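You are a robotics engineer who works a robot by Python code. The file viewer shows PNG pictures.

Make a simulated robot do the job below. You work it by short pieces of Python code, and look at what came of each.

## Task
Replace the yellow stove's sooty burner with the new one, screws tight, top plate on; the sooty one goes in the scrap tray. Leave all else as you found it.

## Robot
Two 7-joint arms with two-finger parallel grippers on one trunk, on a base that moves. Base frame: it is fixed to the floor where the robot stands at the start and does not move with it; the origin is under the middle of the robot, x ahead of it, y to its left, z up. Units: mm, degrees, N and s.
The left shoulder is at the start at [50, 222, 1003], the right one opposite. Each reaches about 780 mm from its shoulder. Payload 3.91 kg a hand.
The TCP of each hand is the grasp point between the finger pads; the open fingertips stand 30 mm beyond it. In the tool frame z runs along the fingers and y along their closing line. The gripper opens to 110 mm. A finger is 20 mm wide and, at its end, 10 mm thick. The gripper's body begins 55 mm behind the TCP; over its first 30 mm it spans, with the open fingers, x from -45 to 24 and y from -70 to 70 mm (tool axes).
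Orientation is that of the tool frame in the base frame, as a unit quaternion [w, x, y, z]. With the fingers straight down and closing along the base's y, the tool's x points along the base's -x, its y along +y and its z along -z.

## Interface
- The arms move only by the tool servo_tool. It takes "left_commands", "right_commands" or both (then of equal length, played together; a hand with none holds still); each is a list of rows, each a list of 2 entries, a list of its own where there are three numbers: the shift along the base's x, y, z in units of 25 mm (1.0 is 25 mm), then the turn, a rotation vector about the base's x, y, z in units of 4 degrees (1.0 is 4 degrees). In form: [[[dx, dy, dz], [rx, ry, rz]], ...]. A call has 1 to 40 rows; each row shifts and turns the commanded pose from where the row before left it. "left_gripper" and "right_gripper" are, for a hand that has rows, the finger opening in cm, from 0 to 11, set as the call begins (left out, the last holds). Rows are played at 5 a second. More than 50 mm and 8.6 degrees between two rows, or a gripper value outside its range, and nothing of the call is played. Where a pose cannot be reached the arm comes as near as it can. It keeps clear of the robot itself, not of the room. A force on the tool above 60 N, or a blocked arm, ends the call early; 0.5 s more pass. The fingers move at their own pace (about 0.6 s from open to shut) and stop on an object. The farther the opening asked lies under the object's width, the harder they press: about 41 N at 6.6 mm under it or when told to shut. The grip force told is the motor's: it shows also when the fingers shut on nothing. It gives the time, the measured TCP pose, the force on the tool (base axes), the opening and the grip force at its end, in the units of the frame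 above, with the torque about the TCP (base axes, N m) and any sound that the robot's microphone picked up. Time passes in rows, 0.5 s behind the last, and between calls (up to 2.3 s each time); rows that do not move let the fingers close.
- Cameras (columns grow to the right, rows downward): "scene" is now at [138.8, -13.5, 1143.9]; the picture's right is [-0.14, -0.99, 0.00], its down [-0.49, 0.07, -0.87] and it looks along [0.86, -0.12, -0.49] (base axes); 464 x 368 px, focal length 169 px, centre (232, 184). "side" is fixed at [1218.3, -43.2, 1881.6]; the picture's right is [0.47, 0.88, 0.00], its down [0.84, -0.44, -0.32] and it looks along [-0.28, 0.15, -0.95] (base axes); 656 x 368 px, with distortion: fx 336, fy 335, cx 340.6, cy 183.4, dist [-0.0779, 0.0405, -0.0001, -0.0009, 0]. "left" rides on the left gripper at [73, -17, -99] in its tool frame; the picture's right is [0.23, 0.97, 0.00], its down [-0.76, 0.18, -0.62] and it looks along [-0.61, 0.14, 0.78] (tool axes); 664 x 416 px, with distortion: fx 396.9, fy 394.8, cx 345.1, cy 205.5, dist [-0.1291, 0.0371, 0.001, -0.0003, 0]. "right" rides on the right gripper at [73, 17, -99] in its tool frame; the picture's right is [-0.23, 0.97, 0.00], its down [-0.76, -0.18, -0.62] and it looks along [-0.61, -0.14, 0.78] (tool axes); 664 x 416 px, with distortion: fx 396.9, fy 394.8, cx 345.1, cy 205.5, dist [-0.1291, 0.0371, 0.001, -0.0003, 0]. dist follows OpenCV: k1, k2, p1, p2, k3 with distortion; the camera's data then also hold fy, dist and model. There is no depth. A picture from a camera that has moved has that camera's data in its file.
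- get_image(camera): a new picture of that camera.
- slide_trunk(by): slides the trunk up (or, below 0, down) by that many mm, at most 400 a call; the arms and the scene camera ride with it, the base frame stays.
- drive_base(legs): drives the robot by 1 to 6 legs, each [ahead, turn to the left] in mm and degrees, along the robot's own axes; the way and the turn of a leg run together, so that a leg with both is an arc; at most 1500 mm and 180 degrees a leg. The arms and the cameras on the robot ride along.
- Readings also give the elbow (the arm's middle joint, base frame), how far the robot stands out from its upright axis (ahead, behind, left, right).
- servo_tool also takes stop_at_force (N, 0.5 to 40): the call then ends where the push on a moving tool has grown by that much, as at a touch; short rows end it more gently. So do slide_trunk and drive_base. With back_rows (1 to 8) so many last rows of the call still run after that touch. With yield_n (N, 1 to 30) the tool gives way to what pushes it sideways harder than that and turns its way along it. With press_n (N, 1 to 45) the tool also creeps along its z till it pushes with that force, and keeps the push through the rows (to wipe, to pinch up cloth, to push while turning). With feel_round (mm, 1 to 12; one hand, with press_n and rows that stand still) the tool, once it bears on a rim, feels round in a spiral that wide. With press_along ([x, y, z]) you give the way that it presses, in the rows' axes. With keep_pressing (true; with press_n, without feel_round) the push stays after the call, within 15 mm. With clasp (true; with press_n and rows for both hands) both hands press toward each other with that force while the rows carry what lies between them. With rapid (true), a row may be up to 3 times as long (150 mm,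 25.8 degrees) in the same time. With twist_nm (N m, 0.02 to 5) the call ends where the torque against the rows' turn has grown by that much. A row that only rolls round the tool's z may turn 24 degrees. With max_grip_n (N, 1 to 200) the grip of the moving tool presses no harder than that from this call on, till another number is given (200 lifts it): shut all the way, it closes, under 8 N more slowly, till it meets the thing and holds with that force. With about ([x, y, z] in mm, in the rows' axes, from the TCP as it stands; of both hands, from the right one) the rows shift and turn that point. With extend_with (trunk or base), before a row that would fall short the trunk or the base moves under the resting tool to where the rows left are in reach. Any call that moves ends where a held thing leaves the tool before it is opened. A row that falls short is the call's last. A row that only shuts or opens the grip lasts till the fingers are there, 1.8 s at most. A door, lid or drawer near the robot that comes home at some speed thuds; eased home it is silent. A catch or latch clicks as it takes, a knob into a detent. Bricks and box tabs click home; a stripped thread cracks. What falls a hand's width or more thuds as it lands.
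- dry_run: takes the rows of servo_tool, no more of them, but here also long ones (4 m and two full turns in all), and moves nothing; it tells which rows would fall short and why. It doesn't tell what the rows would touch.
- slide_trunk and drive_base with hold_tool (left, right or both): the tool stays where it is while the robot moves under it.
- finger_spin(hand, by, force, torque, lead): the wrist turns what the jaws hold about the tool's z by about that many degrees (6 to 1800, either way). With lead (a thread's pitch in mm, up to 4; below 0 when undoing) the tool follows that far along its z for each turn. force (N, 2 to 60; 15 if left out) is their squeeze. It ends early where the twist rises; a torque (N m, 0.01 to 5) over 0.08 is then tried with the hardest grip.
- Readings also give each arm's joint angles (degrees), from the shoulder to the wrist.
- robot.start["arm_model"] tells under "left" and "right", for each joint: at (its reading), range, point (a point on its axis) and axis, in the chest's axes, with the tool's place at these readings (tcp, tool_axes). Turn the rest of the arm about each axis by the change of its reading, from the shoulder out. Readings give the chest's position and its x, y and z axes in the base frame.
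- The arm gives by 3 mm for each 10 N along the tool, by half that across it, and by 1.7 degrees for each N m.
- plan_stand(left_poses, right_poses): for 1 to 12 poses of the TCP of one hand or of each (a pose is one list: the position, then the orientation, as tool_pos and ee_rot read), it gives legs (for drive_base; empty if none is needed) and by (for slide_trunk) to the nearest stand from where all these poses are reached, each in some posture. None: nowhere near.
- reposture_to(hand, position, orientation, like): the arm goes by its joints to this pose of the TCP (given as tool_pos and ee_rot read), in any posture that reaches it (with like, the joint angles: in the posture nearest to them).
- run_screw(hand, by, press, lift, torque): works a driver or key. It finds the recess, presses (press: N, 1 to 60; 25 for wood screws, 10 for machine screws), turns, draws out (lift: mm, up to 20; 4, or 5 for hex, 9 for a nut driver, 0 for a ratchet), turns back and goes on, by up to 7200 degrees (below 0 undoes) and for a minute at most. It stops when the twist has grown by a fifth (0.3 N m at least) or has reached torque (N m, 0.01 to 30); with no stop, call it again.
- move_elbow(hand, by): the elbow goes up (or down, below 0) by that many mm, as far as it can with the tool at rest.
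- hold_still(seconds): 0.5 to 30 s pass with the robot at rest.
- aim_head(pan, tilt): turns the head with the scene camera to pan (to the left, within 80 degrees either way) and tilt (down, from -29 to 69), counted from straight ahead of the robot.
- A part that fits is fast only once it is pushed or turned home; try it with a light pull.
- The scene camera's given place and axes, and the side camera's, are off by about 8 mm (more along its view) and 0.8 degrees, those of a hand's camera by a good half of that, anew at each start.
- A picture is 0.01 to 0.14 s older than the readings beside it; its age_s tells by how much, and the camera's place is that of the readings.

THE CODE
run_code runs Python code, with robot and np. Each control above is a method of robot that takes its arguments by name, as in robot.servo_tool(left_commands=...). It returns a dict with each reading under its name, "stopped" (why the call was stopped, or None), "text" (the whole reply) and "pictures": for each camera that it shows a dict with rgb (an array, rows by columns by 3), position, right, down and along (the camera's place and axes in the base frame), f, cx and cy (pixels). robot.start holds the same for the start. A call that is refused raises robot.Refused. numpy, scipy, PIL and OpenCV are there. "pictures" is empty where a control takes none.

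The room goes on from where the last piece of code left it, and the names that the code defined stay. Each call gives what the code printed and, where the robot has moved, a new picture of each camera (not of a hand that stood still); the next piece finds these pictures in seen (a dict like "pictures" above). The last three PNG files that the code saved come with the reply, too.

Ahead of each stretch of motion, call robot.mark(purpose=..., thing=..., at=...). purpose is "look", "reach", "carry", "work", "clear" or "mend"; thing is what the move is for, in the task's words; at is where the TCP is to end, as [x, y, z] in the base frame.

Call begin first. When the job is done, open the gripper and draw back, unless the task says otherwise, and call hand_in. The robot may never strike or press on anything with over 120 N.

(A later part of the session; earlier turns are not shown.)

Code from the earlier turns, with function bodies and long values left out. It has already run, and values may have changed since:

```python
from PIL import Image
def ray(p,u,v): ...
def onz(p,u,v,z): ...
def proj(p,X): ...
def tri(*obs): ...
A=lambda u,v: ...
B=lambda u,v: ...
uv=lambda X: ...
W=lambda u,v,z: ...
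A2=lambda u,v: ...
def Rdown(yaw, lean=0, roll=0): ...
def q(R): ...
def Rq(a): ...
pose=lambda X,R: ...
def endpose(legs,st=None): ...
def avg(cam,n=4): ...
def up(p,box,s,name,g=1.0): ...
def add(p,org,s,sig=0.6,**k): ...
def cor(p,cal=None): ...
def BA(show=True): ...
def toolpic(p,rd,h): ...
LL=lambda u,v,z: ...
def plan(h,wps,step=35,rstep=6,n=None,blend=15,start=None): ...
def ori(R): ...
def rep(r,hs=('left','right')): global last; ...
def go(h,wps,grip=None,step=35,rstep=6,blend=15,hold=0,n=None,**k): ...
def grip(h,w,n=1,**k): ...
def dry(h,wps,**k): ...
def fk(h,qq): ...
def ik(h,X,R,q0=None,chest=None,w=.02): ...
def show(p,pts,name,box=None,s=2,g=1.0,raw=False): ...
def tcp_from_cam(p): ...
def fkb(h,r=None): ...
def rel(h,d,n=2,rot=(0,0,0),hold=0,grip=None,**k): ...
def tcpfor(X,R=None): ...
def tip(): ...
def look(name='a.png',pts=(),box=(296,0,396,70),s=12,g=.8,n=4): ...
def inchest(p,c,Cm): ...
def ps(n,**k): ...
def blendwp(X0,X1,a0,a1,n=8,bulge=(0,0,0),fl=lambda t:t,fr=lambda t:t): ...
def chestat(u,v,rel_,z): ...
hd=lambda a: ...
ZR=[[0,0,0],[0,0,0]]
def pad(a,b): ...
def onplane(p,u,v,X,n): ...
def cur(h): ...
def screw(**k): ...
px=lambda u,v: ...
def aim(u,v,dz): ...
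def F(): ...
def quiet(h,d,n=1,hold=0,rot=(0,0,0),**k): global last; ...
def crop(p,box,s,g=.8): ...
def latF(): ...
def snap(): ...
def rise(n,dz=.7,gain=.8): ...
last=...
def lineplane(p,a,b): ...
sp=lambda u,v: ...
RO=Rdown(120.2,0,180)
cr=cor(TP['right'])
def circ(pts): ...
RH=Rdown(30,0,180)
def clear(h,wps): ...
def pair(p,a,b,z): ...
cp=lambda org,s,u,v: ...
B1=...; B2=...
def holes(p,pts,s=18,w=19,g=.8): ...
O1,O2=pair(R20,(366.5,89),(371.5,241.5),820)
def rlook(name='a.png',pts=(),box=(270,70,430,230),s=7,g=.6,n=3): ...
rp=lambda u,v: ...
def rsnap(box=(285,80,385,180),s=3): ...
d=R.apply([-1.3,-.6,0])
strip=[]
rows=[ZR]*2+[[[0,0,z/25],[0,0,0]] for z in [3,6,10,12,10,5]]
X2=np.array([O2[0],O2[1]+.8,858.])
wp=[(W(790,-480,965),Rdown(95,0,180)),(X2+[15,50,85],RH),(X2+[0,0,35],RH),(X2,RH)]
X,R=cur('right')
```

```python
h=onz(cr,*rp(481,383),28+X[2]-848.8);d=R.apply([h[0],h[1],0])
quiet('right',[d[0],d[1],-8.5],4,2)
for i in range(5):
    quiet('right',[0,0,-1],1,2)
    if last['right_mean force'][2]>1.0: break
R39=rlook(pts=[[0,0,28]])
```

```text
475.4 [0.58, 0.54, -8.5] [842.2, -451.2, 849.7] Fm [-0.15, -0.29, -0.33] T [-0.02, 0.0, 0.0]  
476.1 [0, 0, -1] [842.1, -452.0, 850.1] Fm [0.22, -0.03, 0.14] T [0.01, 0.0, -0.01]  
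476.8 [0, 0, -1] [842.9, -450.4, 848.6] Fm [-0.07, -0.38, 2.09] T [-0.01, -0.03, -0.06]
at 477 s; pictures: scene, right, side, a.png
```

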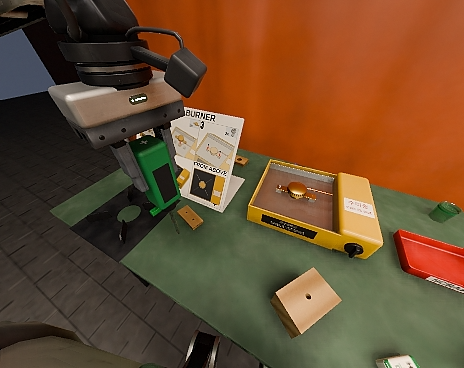

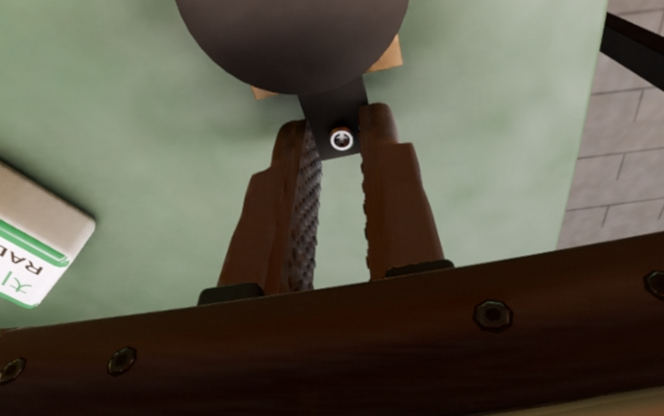

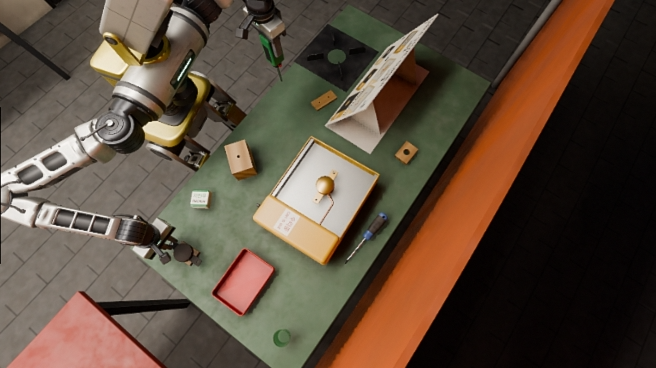

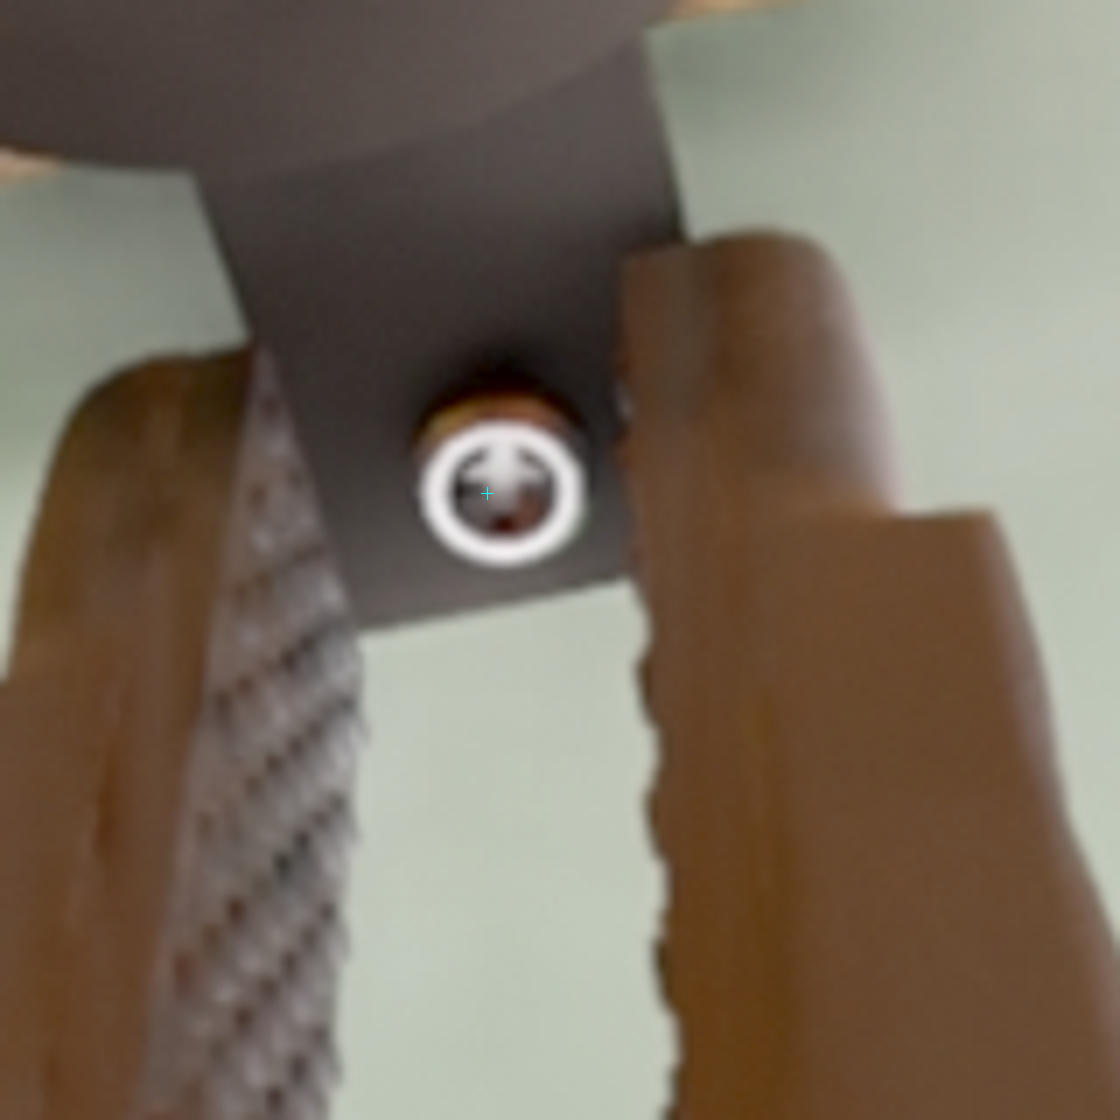

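```python
d=R.apply([0,.6,0])
quiet('right',[d[0],d[1],0],1,5,right_gripper=0,max_grip_n=10);print(last['right_gripper_width'],last['right_grip_force'])
if 7<last['right_gripper_width']<9:
    robot.mark(purpose="carry",thing="second burner screw",at=[939,19,897])
    rows=[[[0,0,z/25],[0,0,0]] for z in [1]*10+[2,3,4,4,3]]
    rep(robot.servo_tool(right_commands=rows),('right',))
R40=rlook(pts=[[0,0,28],[0,0,41]])
```

```text
478.8 [0.3, -0.52, 0.0] [843.0, -450.1, 848.4] Fm [-0.13, -0.01, 3.29] T [0.02, 0.0, -0.05]  
8.5 9.0
t 482.2 stopped None chest [437.8, -225.9, 1132.9] {"right joints allow a turn about the tool's z of": [150.0, -190.0], 'stops so far': 1}
  right [840.2, -453.9, 872.7] yaw -149.9 z-axis(deg) -0.0 0.1 F [0.2, 0.2, -0.3] T [-0.01, 0.01, -0.01] w 8.5 9.5 q [80.2, 130.1, -103.3, 138.0, -101.5, 71.3, 21.0] elb [654.7, -652.5, 1160.9]
at 482 s; pictures: scene, right, side, a.png
```

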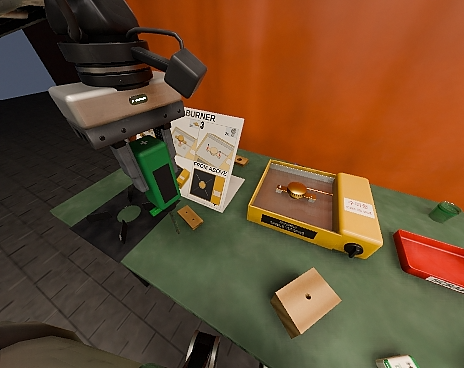

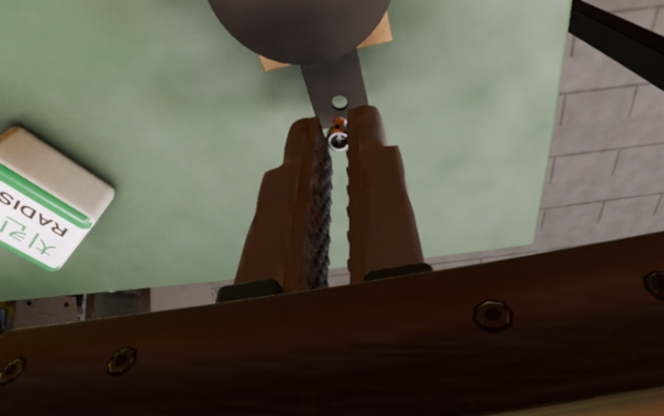

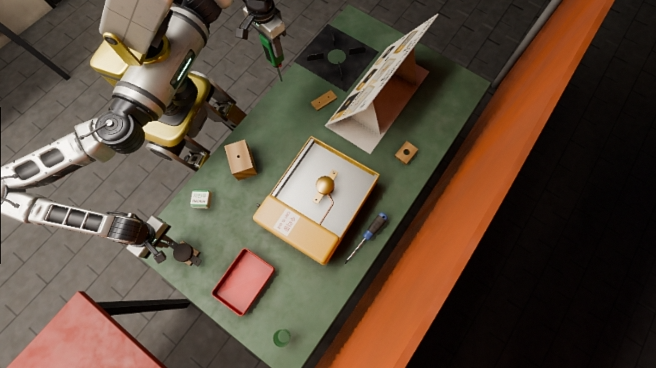

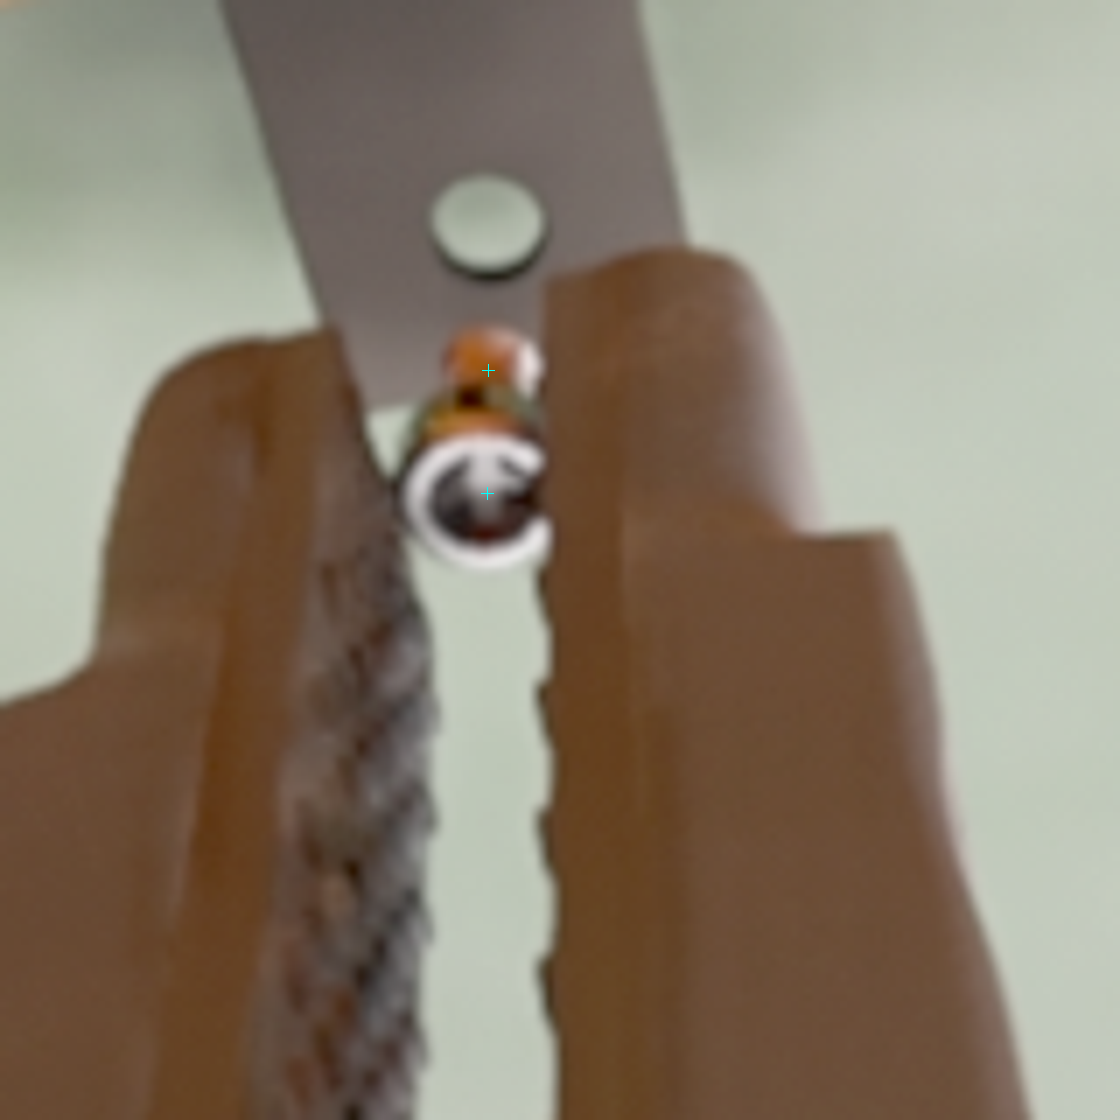

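```python
print(cur('right'),cur('left'))
print(B1,B2)
```

```text
(array([ 840.7, -453.3,  872.6]), Rotation.from_matrix(array([[ 0.9,  0.5,  0. ],
                            [ 0.5, -0.9,  0. ],
                            [ 0. , -0. , -1. ]]))) (array([ 538.7,   95.5, 1113.2]), Rotation.from_matrix(array([[ 0.3, -1. ,  0. ],
                            [-1. , -0.3,  0. ],
                            [-0. , -0. , -1. ]])))
[887.3 108.4 859. ] [939.3  18.6 859. ]
at 482 s; pictures: none, as the robot has not moved
```

```python
X,R=cur('right')
T=np.array([939.3,18.6,919.])
wp=[(X+[0,10,85],Rdown(38,0,180)),(W(790,-480,965),Rdown(95,0,180)),(T+[0,0,40],RO),(T,RO)]
print([np.round(w[0]) for w in wp])
dry('right',wp);clear('right',wp)
```

```text
[array([ 841., -443.,  958.]), array([922., -69., 965.]), array([939.,  19., 959.]), array([939.,  19., 919.])]
every row is in reach
[146.7 198.4  40.7 158.9  -0. ]
at 482 s; pictures: scene, side
```

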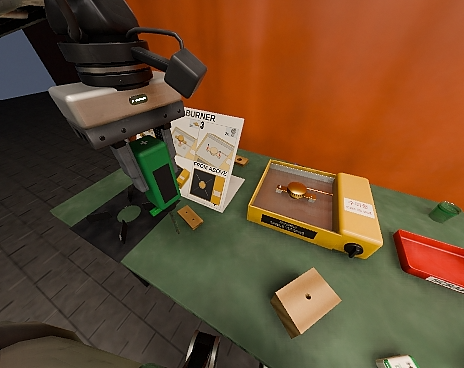

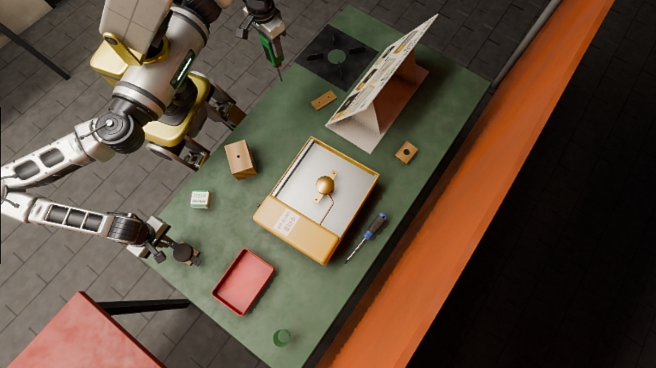

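```python
robot.mark(purpose='carry',thing='second burner screw',at=[939.3,18.6,897])
go('right',wp,step=28)
X,R=cur('right');print(X,ori(R))
zt=31+(X[2]-892.6)
p=rlook('a.png',[(0.3,0.3,41),(0.3,0.3,zt)]);print(zt)
```

```text
t 487.7 stopped None chest [437.2, -225.6, 1134.9] {"right joints allow a turn about the tool's z of": [200.0, -140.0], 'stops so far': 1}
  right [941.1, 19.9, 919.9] yaw -60.0 z-axis(deg) 0.1 -0.2 F [-0.7, 0.0, 0.1] T [0.01, 0.0, 0.02] w 8.5 9.6 q [82.5, 27.8, -82.3, 73.6, -97.7, 92.4, -32.8] elb [908.5, -264.8, 1102.6]
[939.9  19.6 919.7] yaw -60.1 z-axis(deg) 0.2 -0.3
58.05869207561125
at 488 s; pictures: scene, right, side, a.png
```

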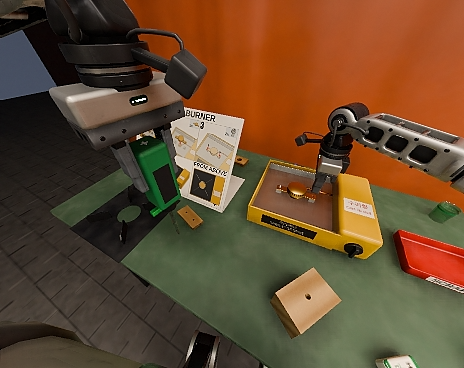

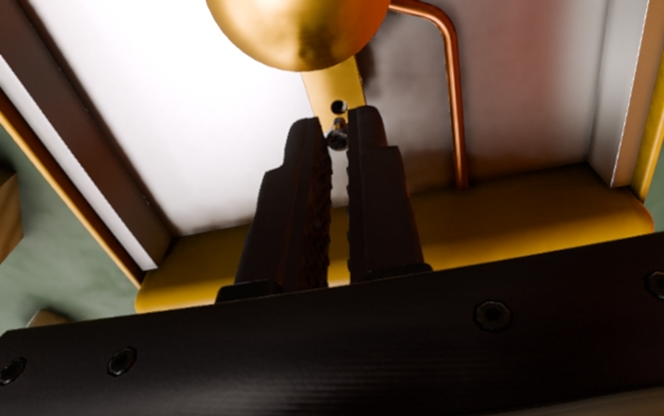

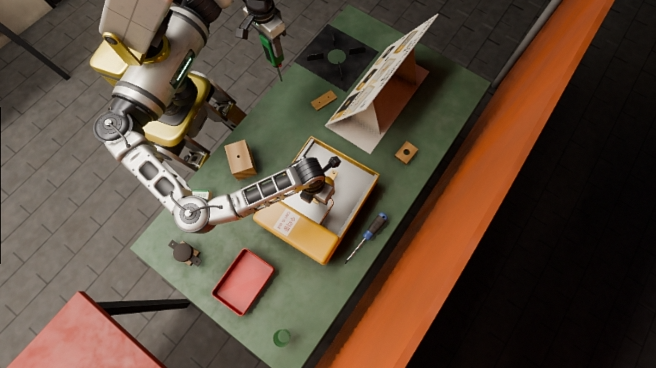

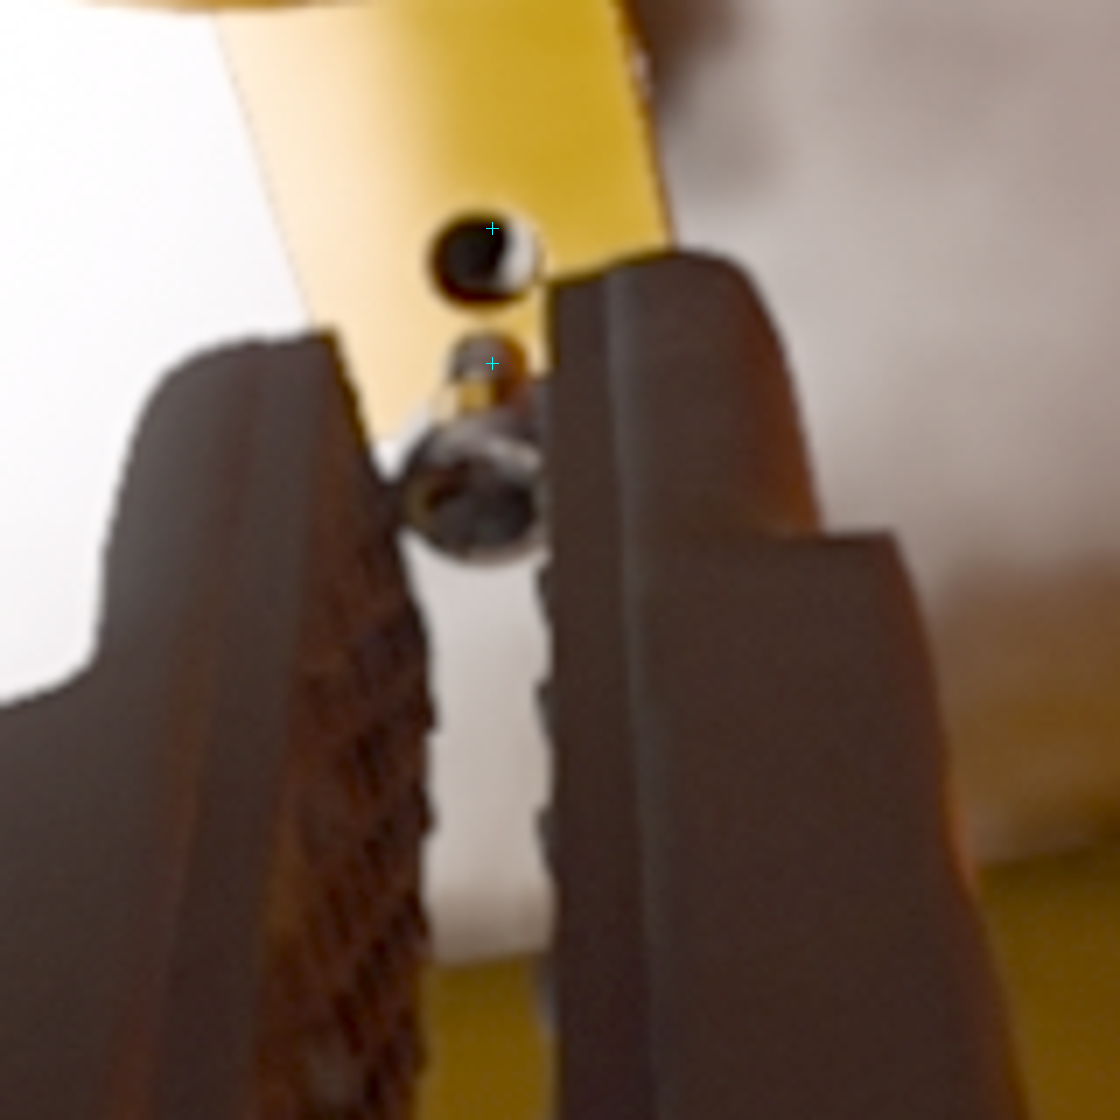

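```python
h=onz(cr,*rp(486,259),zt);t=onz(cr,*rp(487,365),41);print(h,t, onz(cr,*rp(478,503),27))
d=R.apply(h-t);print(d, X+d)
```

```text
[-1.5 -0.5 58.1] [ 0.3  0.  41. ] [ 0.1 -0.4 27. ]
[  0.5  -1.9 -17. ] [940.4  17.8 902.6]
at 488 s; pictures: none, as the robot has not moved
```

```python
quiet('right',[0.5,-1.9,-11],n=3,hold=2)
X,R=cur('right');print(X,ori(R))
zt=31+(X[2]-892.6)
p=rlook('a.png',[(0.3,0.0,41),(0.3,0.0,zt)]);print(zt)
```

```text
489.0 [0.5, -1.9, -11.0] [941.4, 17.8, 909.7] Fm [0.3, 0.25, -0.46] T [-0.01, 0.0, 0.0]  
[940.6  17.5 909.4] yaw -60.1 z-axis(deg) 0.2 -0.2
47.75447890663622
at 489 s; pictures: scene, right, side, a.png
```

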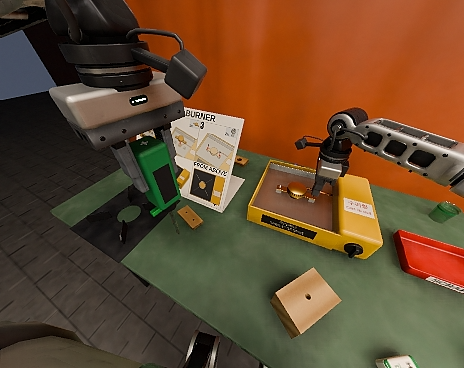

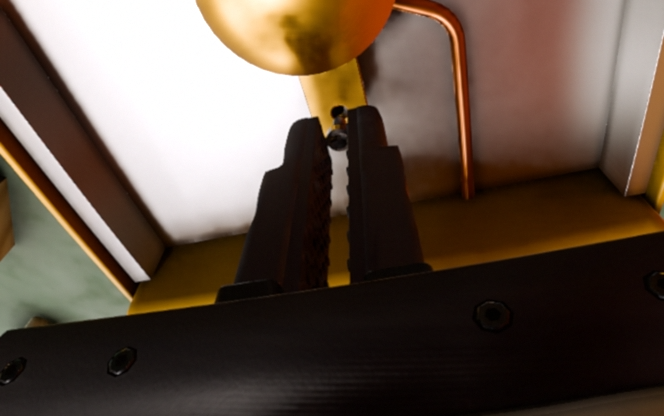

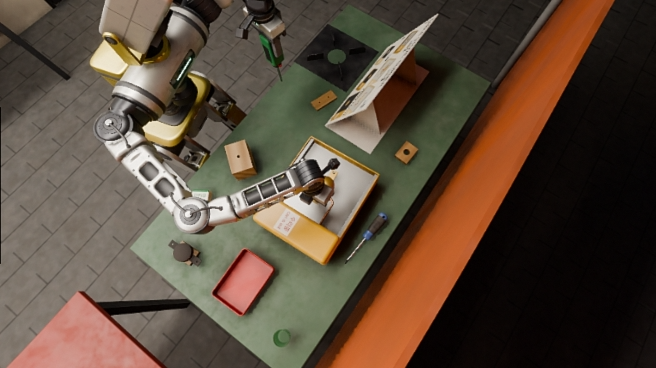

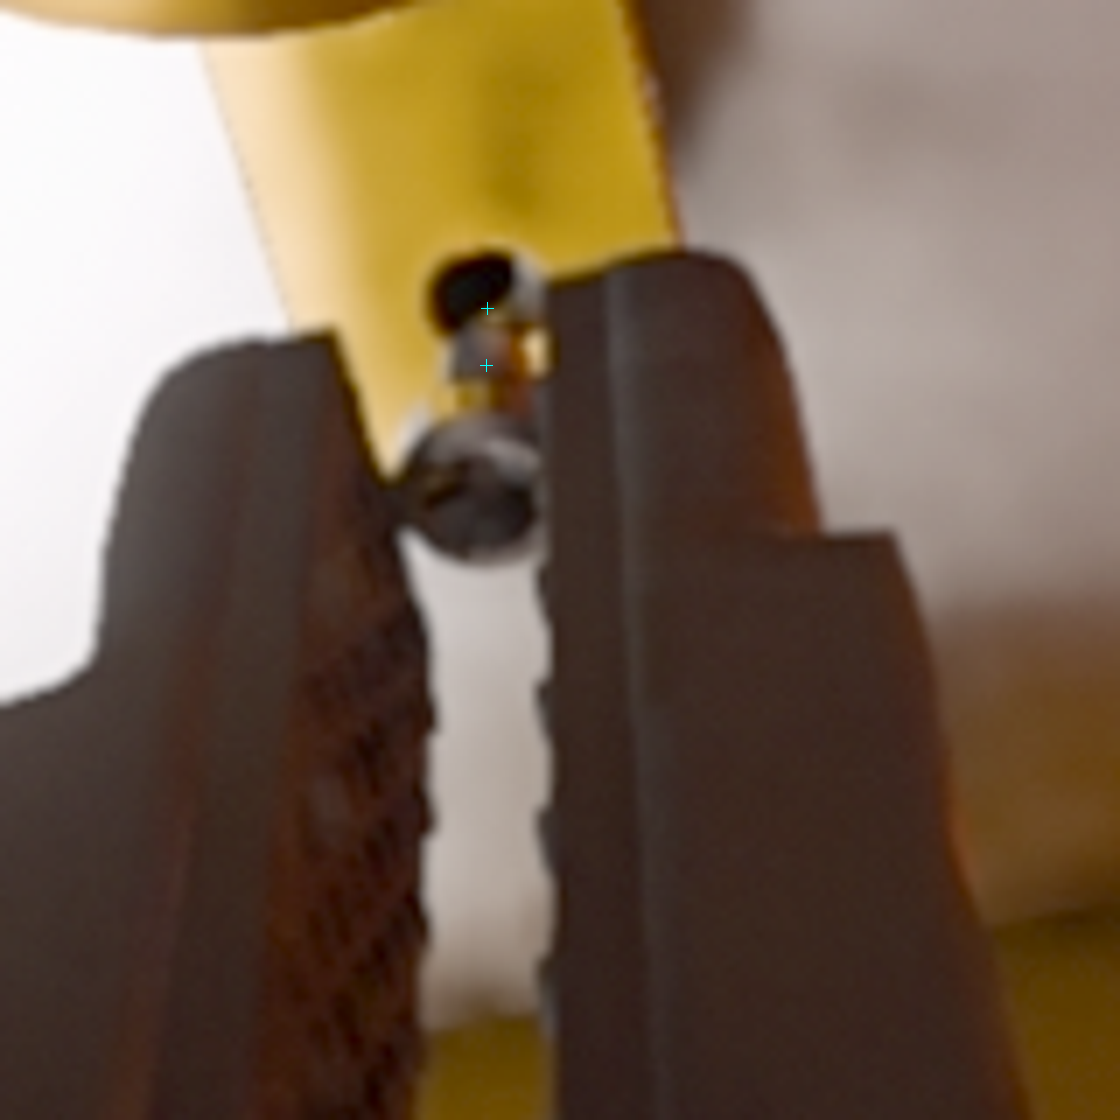

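```python
strip=[]
h=onz(cr,*rp(485,298),zt);d=R.apply(h-t);print(d)
quiet('right',[d[0]*.7,d[1]*.7,-8],n=3,hold=2);rsnap()
for i in range(5):
    if last['right_mean force'][2]>0.9 or last['right_tool_pos'][2]<896: break
    quiet('right',[0,0,-2.2 if last['right_tool_pos'][2]>899 else -1.2],n=1,hold=2);rsnap()
Image.fromarray(np.hstack([np.array(s_) for s_ in strip])).save('b.png')
X,R=cur('right');print(X,ori(R));p=rlook('a.png')
```

```text
[-0.3  0.5 -6.8]
490.1 [-0.19, 0.36, -8.0] [940.2, 17.6, 902.4] Fm [-0.36, -0.04, -0.15] T [-0.01, 0.02, 0.0]  
490.8 [0.0, 0.0, -2.2] [940.0, 16.9, 897.9] Fm [-0.13, -0.26, -0.08] T [0.0, -0.01, 0.02]  
491.5 [0.0, 0.0, -1.2] [940.7, 17.4, 897.0] Fm [-0.11, 0.05, 0.16] T [0.02, -0.02, 0.01]  
492.2 [0.0, 0.0, -1.2] [940.3, 18.1, 897.9] Fm [-1.42, -1.7, 2.7] T [-0.06, 0.05, 0.01]  
[940.   17.6 897. ] yaw -60.0 z-axis(deg) 0.2 -0.2
at 492 s; pictures: scene, right, side, b.png, a.png
```

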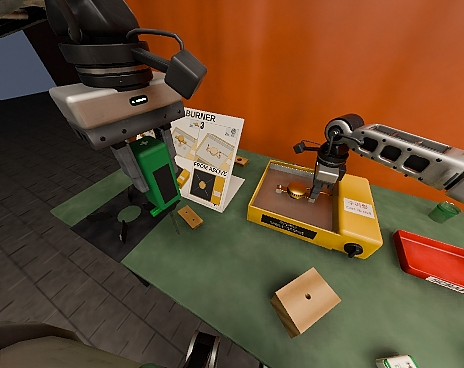

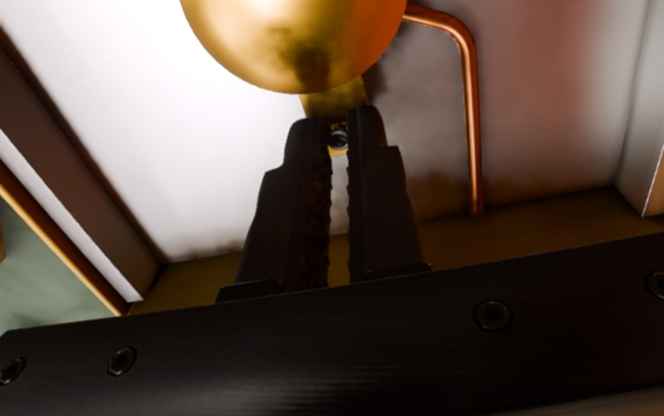

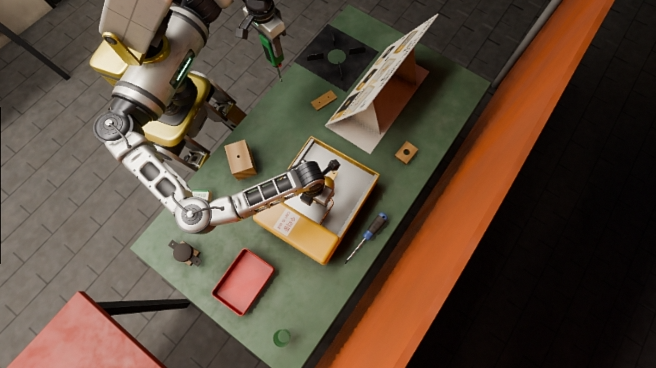

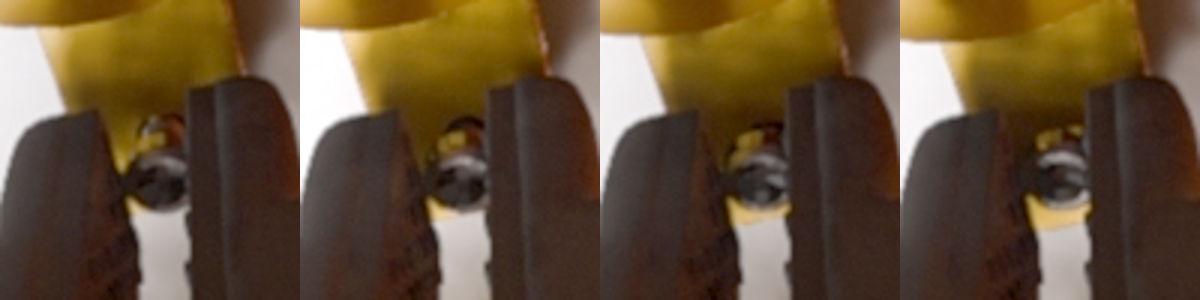

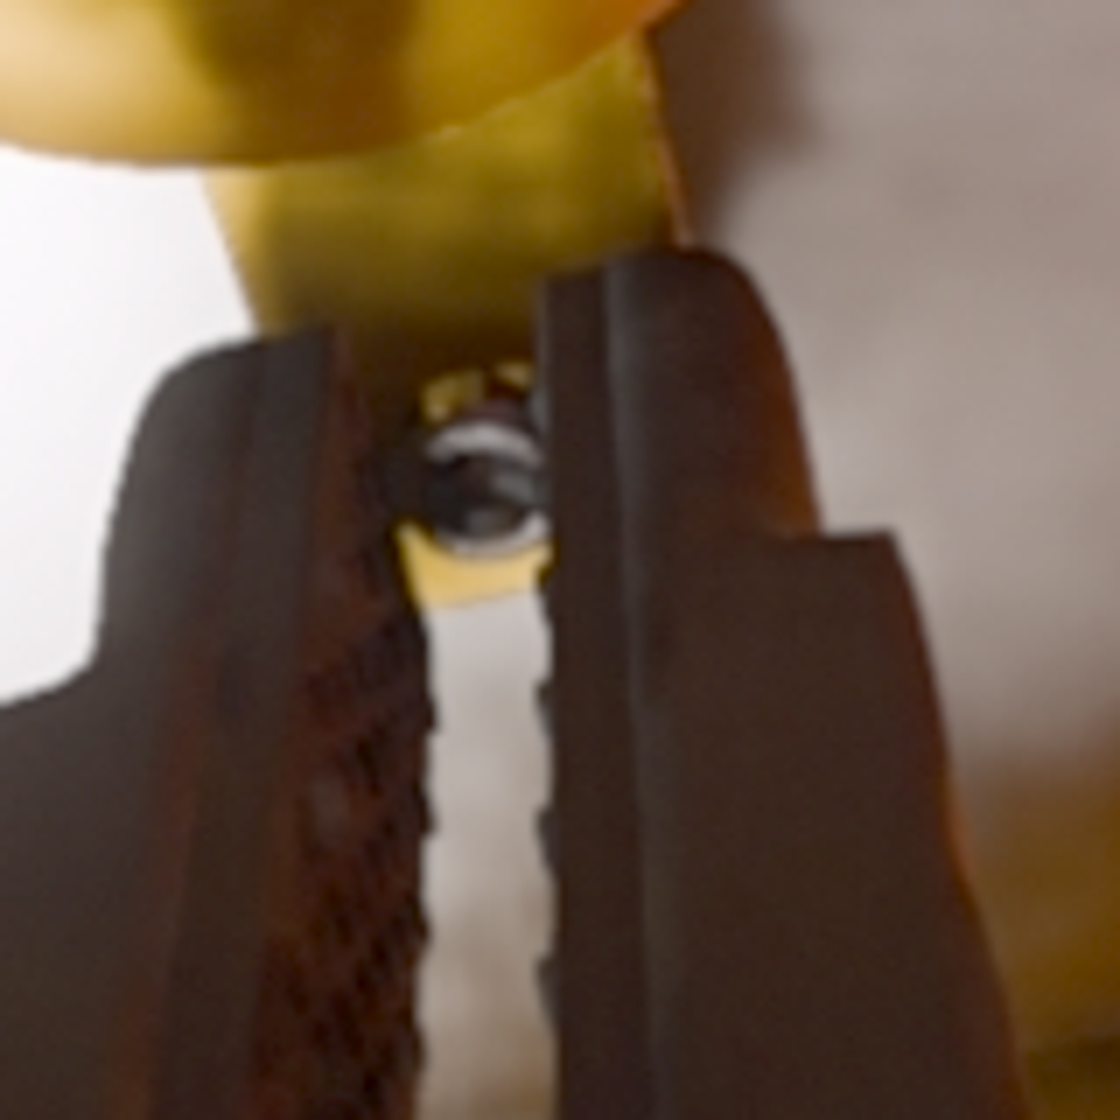

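```python
robot.mark(purpose='clear',thing='second burner screw',at=[940,17.6,945])
rows=[ZR]*2+[[[0,0,z/25],[0,0,0]] for z in (4,10,16,12,6)]
rep(robot.servo_tool(right_commands=rows,right_gripper=1.6),('right',))
p=rlook('a.png',box=(260,0,420,160))
ps=avg('side',4);pc=avg('scene',4)
up(ps,(140,200,320,340),6,'b.png',.8);up(pc,(364,190,464,310),7,'c.png')
```

```text
t 494.4 stopped None chest [437.2, -225.5, 1134.9] {"right joints allow a turn about the tool's z of": [200.0, -140.0], 'stops so far': 1}
  right [940.4, 18.1, 943.6] yaw -60.0 z-axis(deg) 0.1 -0.1 F [0.3, -0.4, -0.5] T [-0.02, 0.05, 0.0] w 16.4 0.1 q [84.7, 28.2, -81.2, 74.4, -96.3, 95.0, -32.4] elb [910.0, -266.1, 1111.6]
at 494 s; pictures: scene, right, side, a.png, b.png, c.png
```

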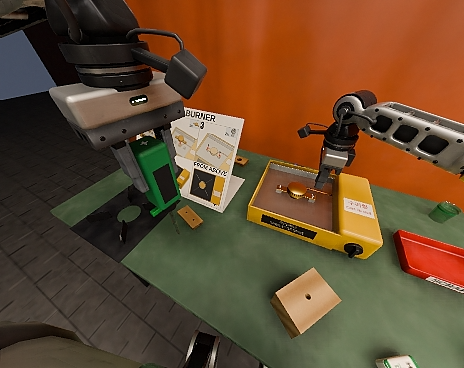

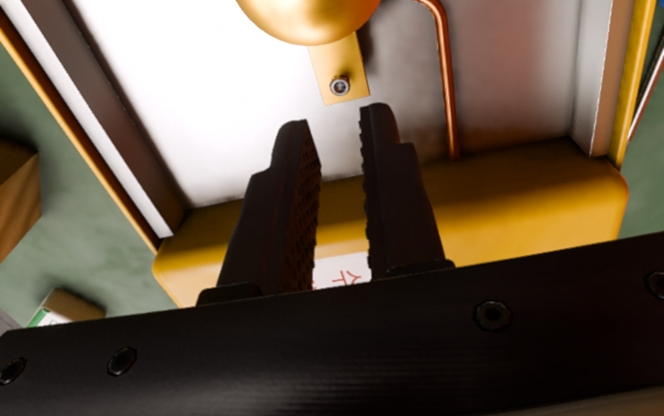

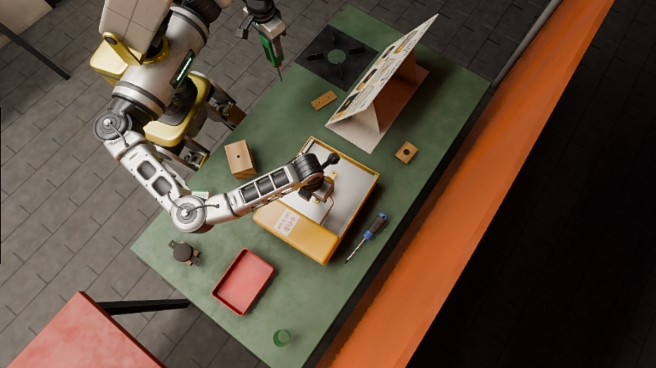

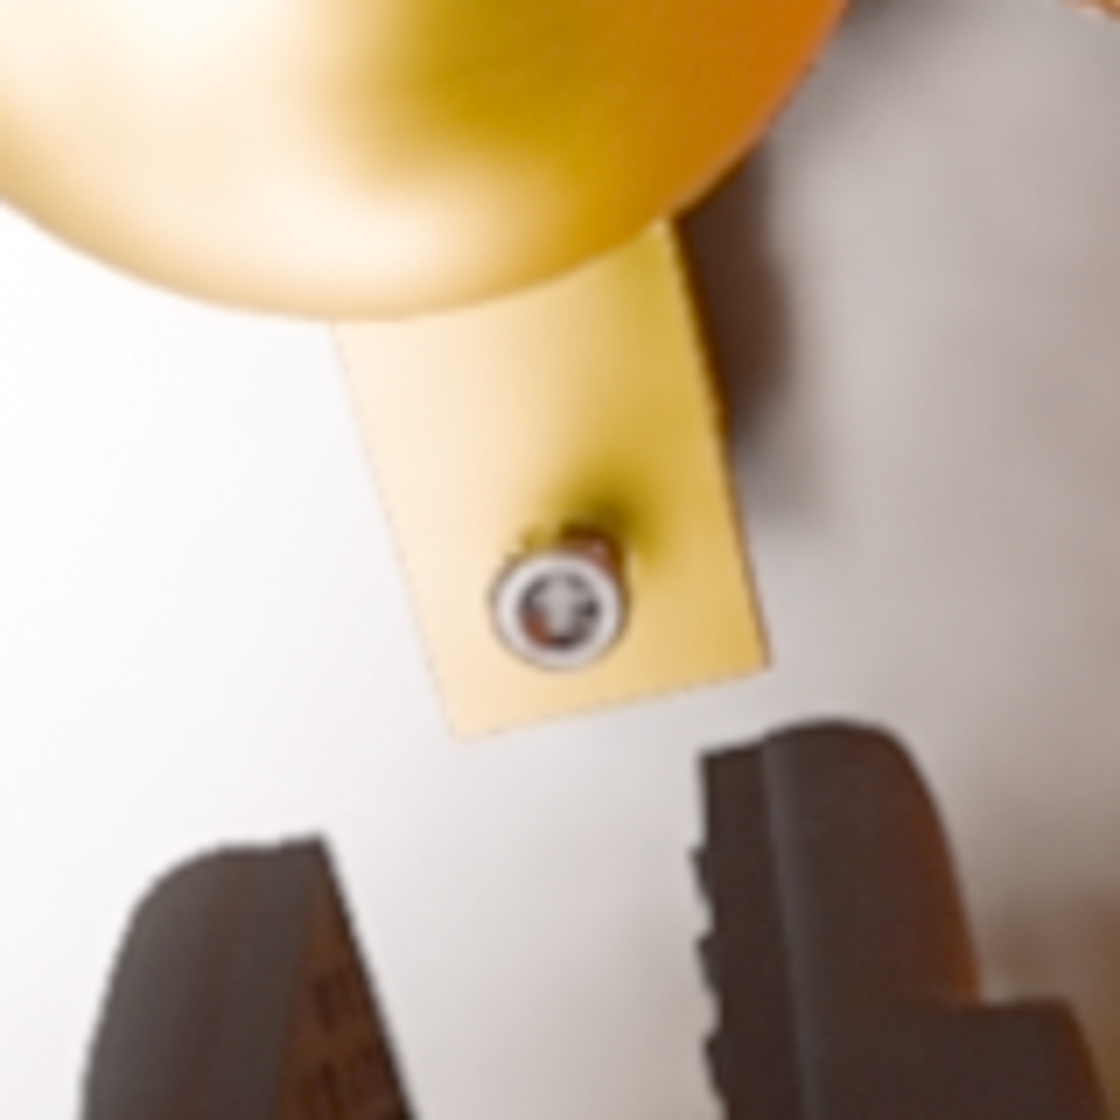

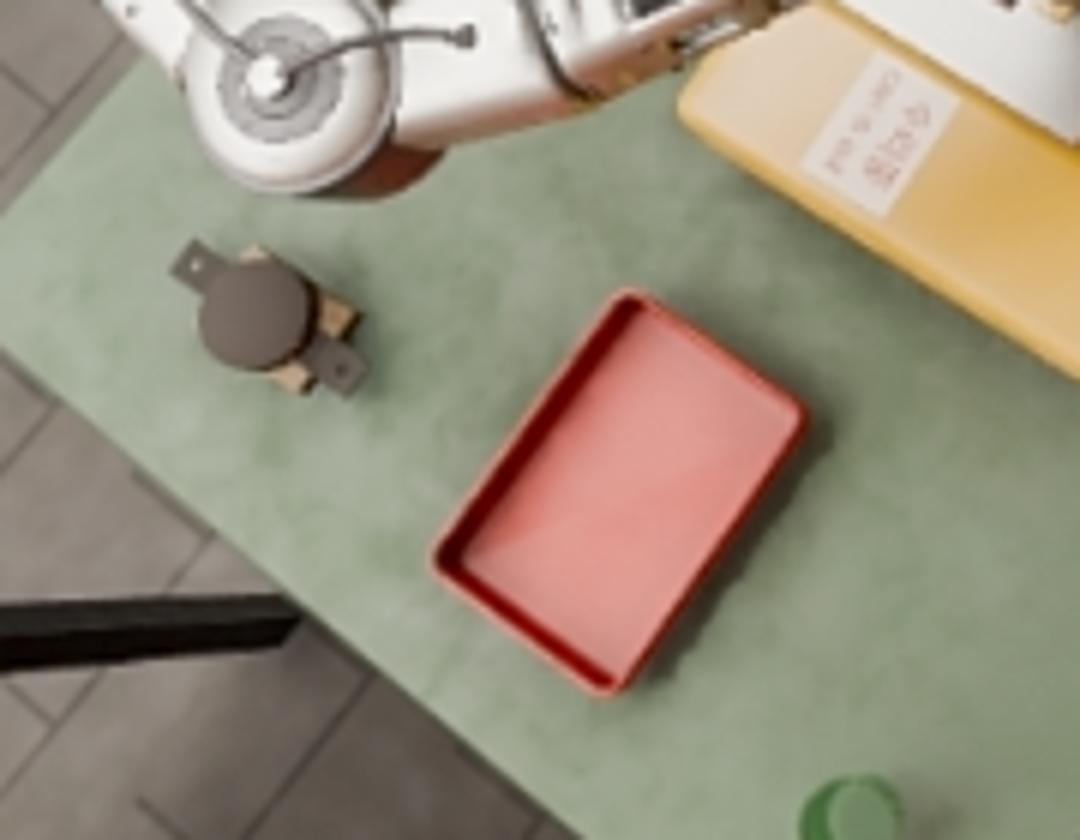

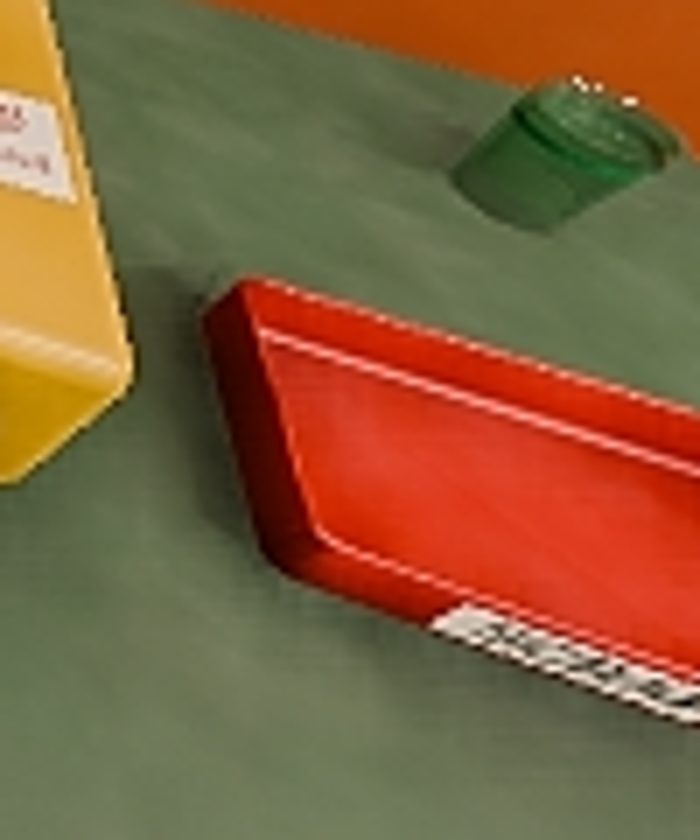

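```python
cs=cor(ps);cc=cor(pc)
f1=lambda u,v:cp((140,200),6,u,v);f2=lambda u,v:cp((364,190),7,u,v)
print(tri((cs,*f1(806,412)),(cc,*f2(245,281))),tri((cs,*f1(628,289)),(cc,*f2(322,535))))
for z in (825,830):
    C=[onz(cs,*f1(*a),z) for a in [(626,282),(814,410),(610,702),(425,562)]]
    print(np.round(C),np.mean(C,0),[np.round(np.linalg.norm(C[i]-C[i-1])) for i in range(4)],[np.round(np.degrees(np.arctan2(*(C[i]-C[i-1])[1::-1]))) for i in range(4)])
e=[onz(cs,*f1(*a),828) for a in [(196,265),(340,370)]];print(e,np.mean(e,0),np.degrees(np.arctan2(*(e[1]-e[0])[1::-1])), onz(cs,*f1(254,314),850))
X,R=cur('right')
G=np.array([887.5,-426,845.8])
wp=[(X+[0,-30,18],RO),(W(690,-640,965),Rdown(62,0,180)),(G+[0,0,85],RH),(G+[0,0,55],RH)]
print([np.round(w[0]) for w in wp])
dry('right',wp);clear('right',wp)
```

```text
(array([1065.2, -193. ,  822.5]), [1.2, 1.2]) (array([ 965.2, -247.9,  824.4]), [0.5, 0.5])
[[ 962. -247.  825.]
 [1067. -187.  825.]
 [1148. -337.  825.]
 [1044. -394.  825.]] [1054.9 -291.3  825. ] [np.float64(168.0), np.float64(121.0), np.float64(171.0), np.float64(119.0)] [np.float64(119.0), np.float64(29.0), np.float64(-61.0), np.float64(-152.0)]
[[ 963. -246.  830.]
 [1067. -187.  830.]
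 [1148. -336.  830.]
 [1044. -392.  830.]] [1055.7 -290.1  830. ] [np.float64(168.0), np.float64(120.0), np.float64(170.0), np.float64(118.0)] [np.float64(119.0), np.float64(29.0), np.float64(-61.0), np.float64(-152.0)]
[array([ 848.1, -445.2,  828. ]), array([ 934.8, -396.4,  828. ])] [ 891.4 -420.8  828. ] 29.37893099475049 [ 893.7 -418.5  850. ]
[array([939., -12., 962.]), array([ 905., -257.,  965.]), array([ 888., -426.,  931.]), array([ 888., -426.,  901.])]
every row is in reach
[154.6 213.6  40.1 175.   -0. ]
at 494 s; pictures: scene, side
```

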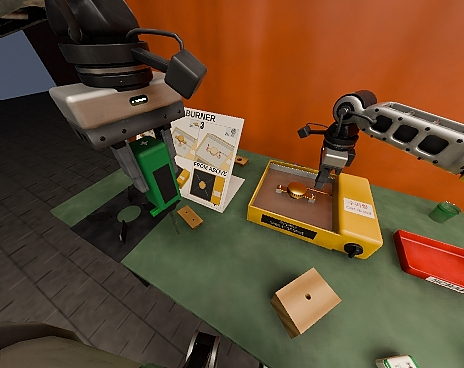

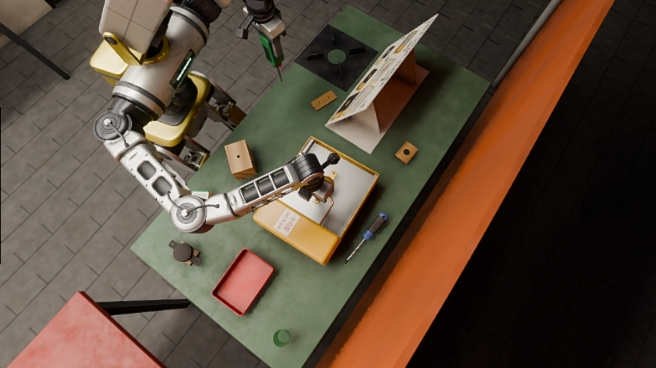

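```python
robot.mark(purpose='reach',thing='sooty burner',at=G.tolist())
go('right',wp,grip=8.5,step=32,max_grip_n=25)
X,R=cur('right');print(X,ori(R))
p=avg('right',3)
show(p,[G*[1,1,0]+[0,0,z]+s*52*hd(30) for s in(-1,1) for z in (833,)]+[G*[1,1,0]+[0,0,850]+29*hd(a) for a in range(0,360,30)],'a.png',(150,0,550,300),3,.6)
```

```text
t 498.7 stopped None chest [437.8, -226.6, 1134.7] {"right joints allow a turn about the tool's z of": [140.0, -190.0], 'stops so far': 1}
  right [890.9, -426.5, 899.1] yaw -150.1 z-axis(deg) 0.3 0.1 F [0.1, 0.9, 0.3] T [0.0, 0.01, 0.02] w 85.1 0.1 q [76.8, 119.4, -92.5, 131.1, -94.6, 75.0, 24.4] elb [714.1, -642.3, 1165.6]
[ 890.9 -426.8  899. ] yaw -150.2 z-axis(deg) 0.3 0.1
at 499 s; pictures: scene, right, side, a.png
```

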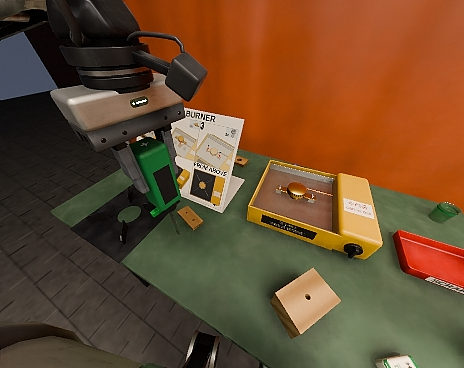

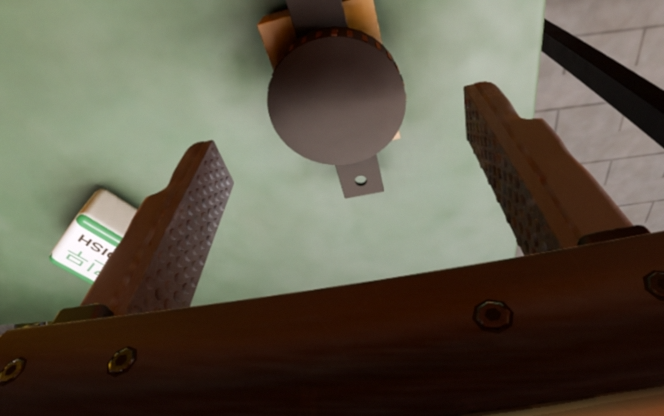

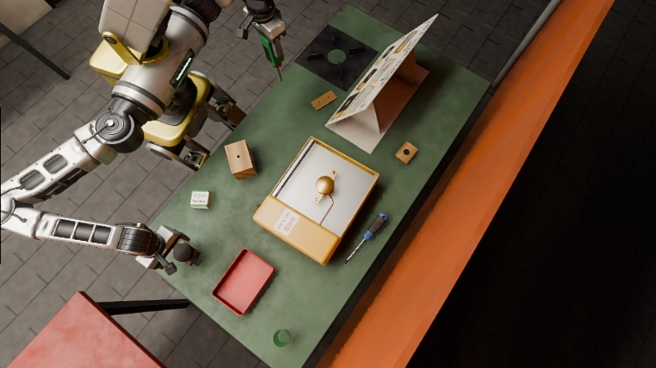

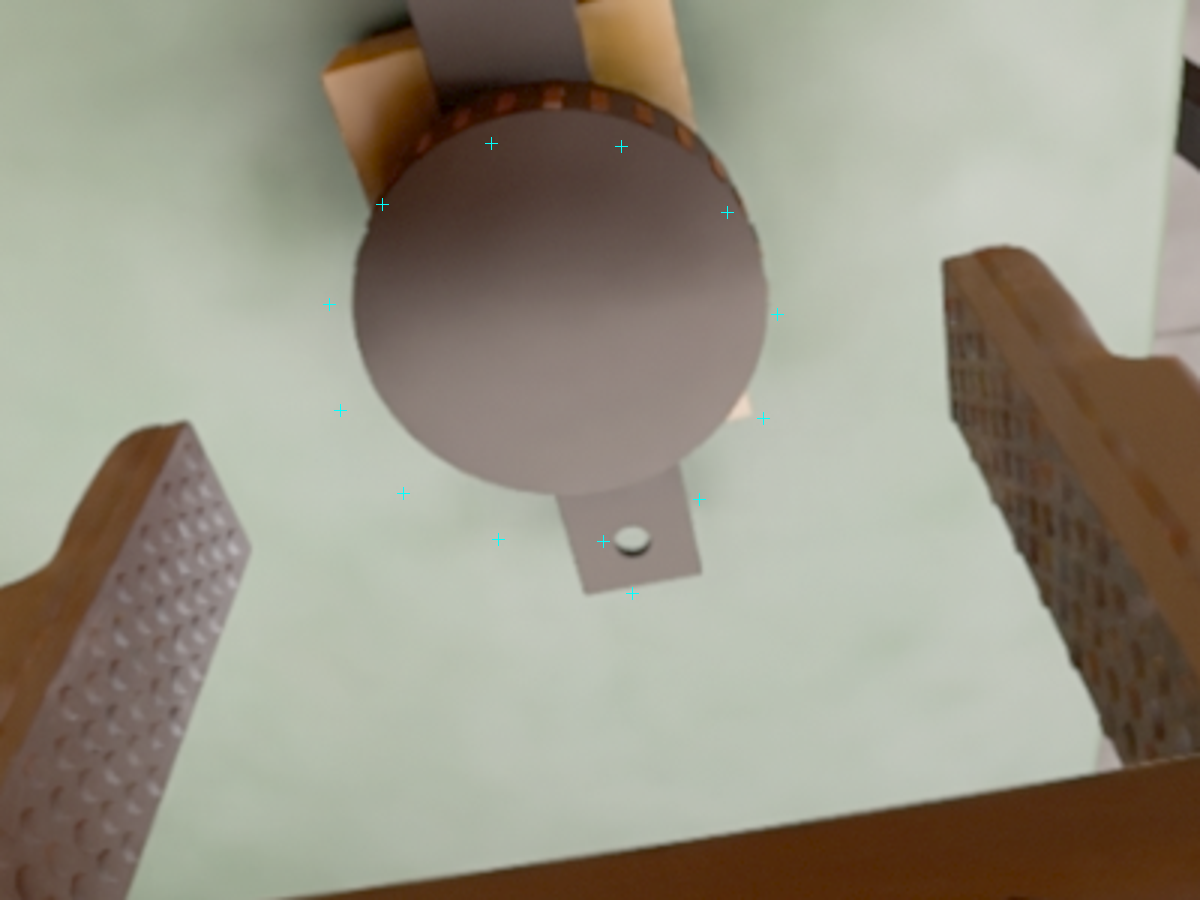

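```python
c=cor(p);f3=lambda u,v:cp((150,0),3,u,v)
E=[(353,300),(400,425),(480,478),(560,493),(680,465),(740,400),(768,300),(740,210),(660,130),(560,108),(460,135),(385,205)]
for z in (838,842,846):
    P=np.array([onz(c,*f3(*a),z) for a in E]);A=np.c_[2*P[:,:2],np.ones(len(P))];s=np.linalg.lstsq(A,(P[:,:2]**2).sum(1),rcond=None)[0]
    print(z,s[:2],np.sqrt(s[2]+s[0]**2+s[1]**2))
for z in (818,822,826): print(onz(c,*f3(632,541),z))
```

```text
838 [ 888.2 -426.8] 28.319703833993447
842 [ 889.9 -426.4] 27.56977969580838
846 [ 891.7 -425.9] 26.819855557607497
[ 842.7 -452.5  818. ]
[ 845.3 -451.5  822. ]
[ 847.9 -450.4  826. ]
at 499 s; pictures: none, as the robot has not moved
```

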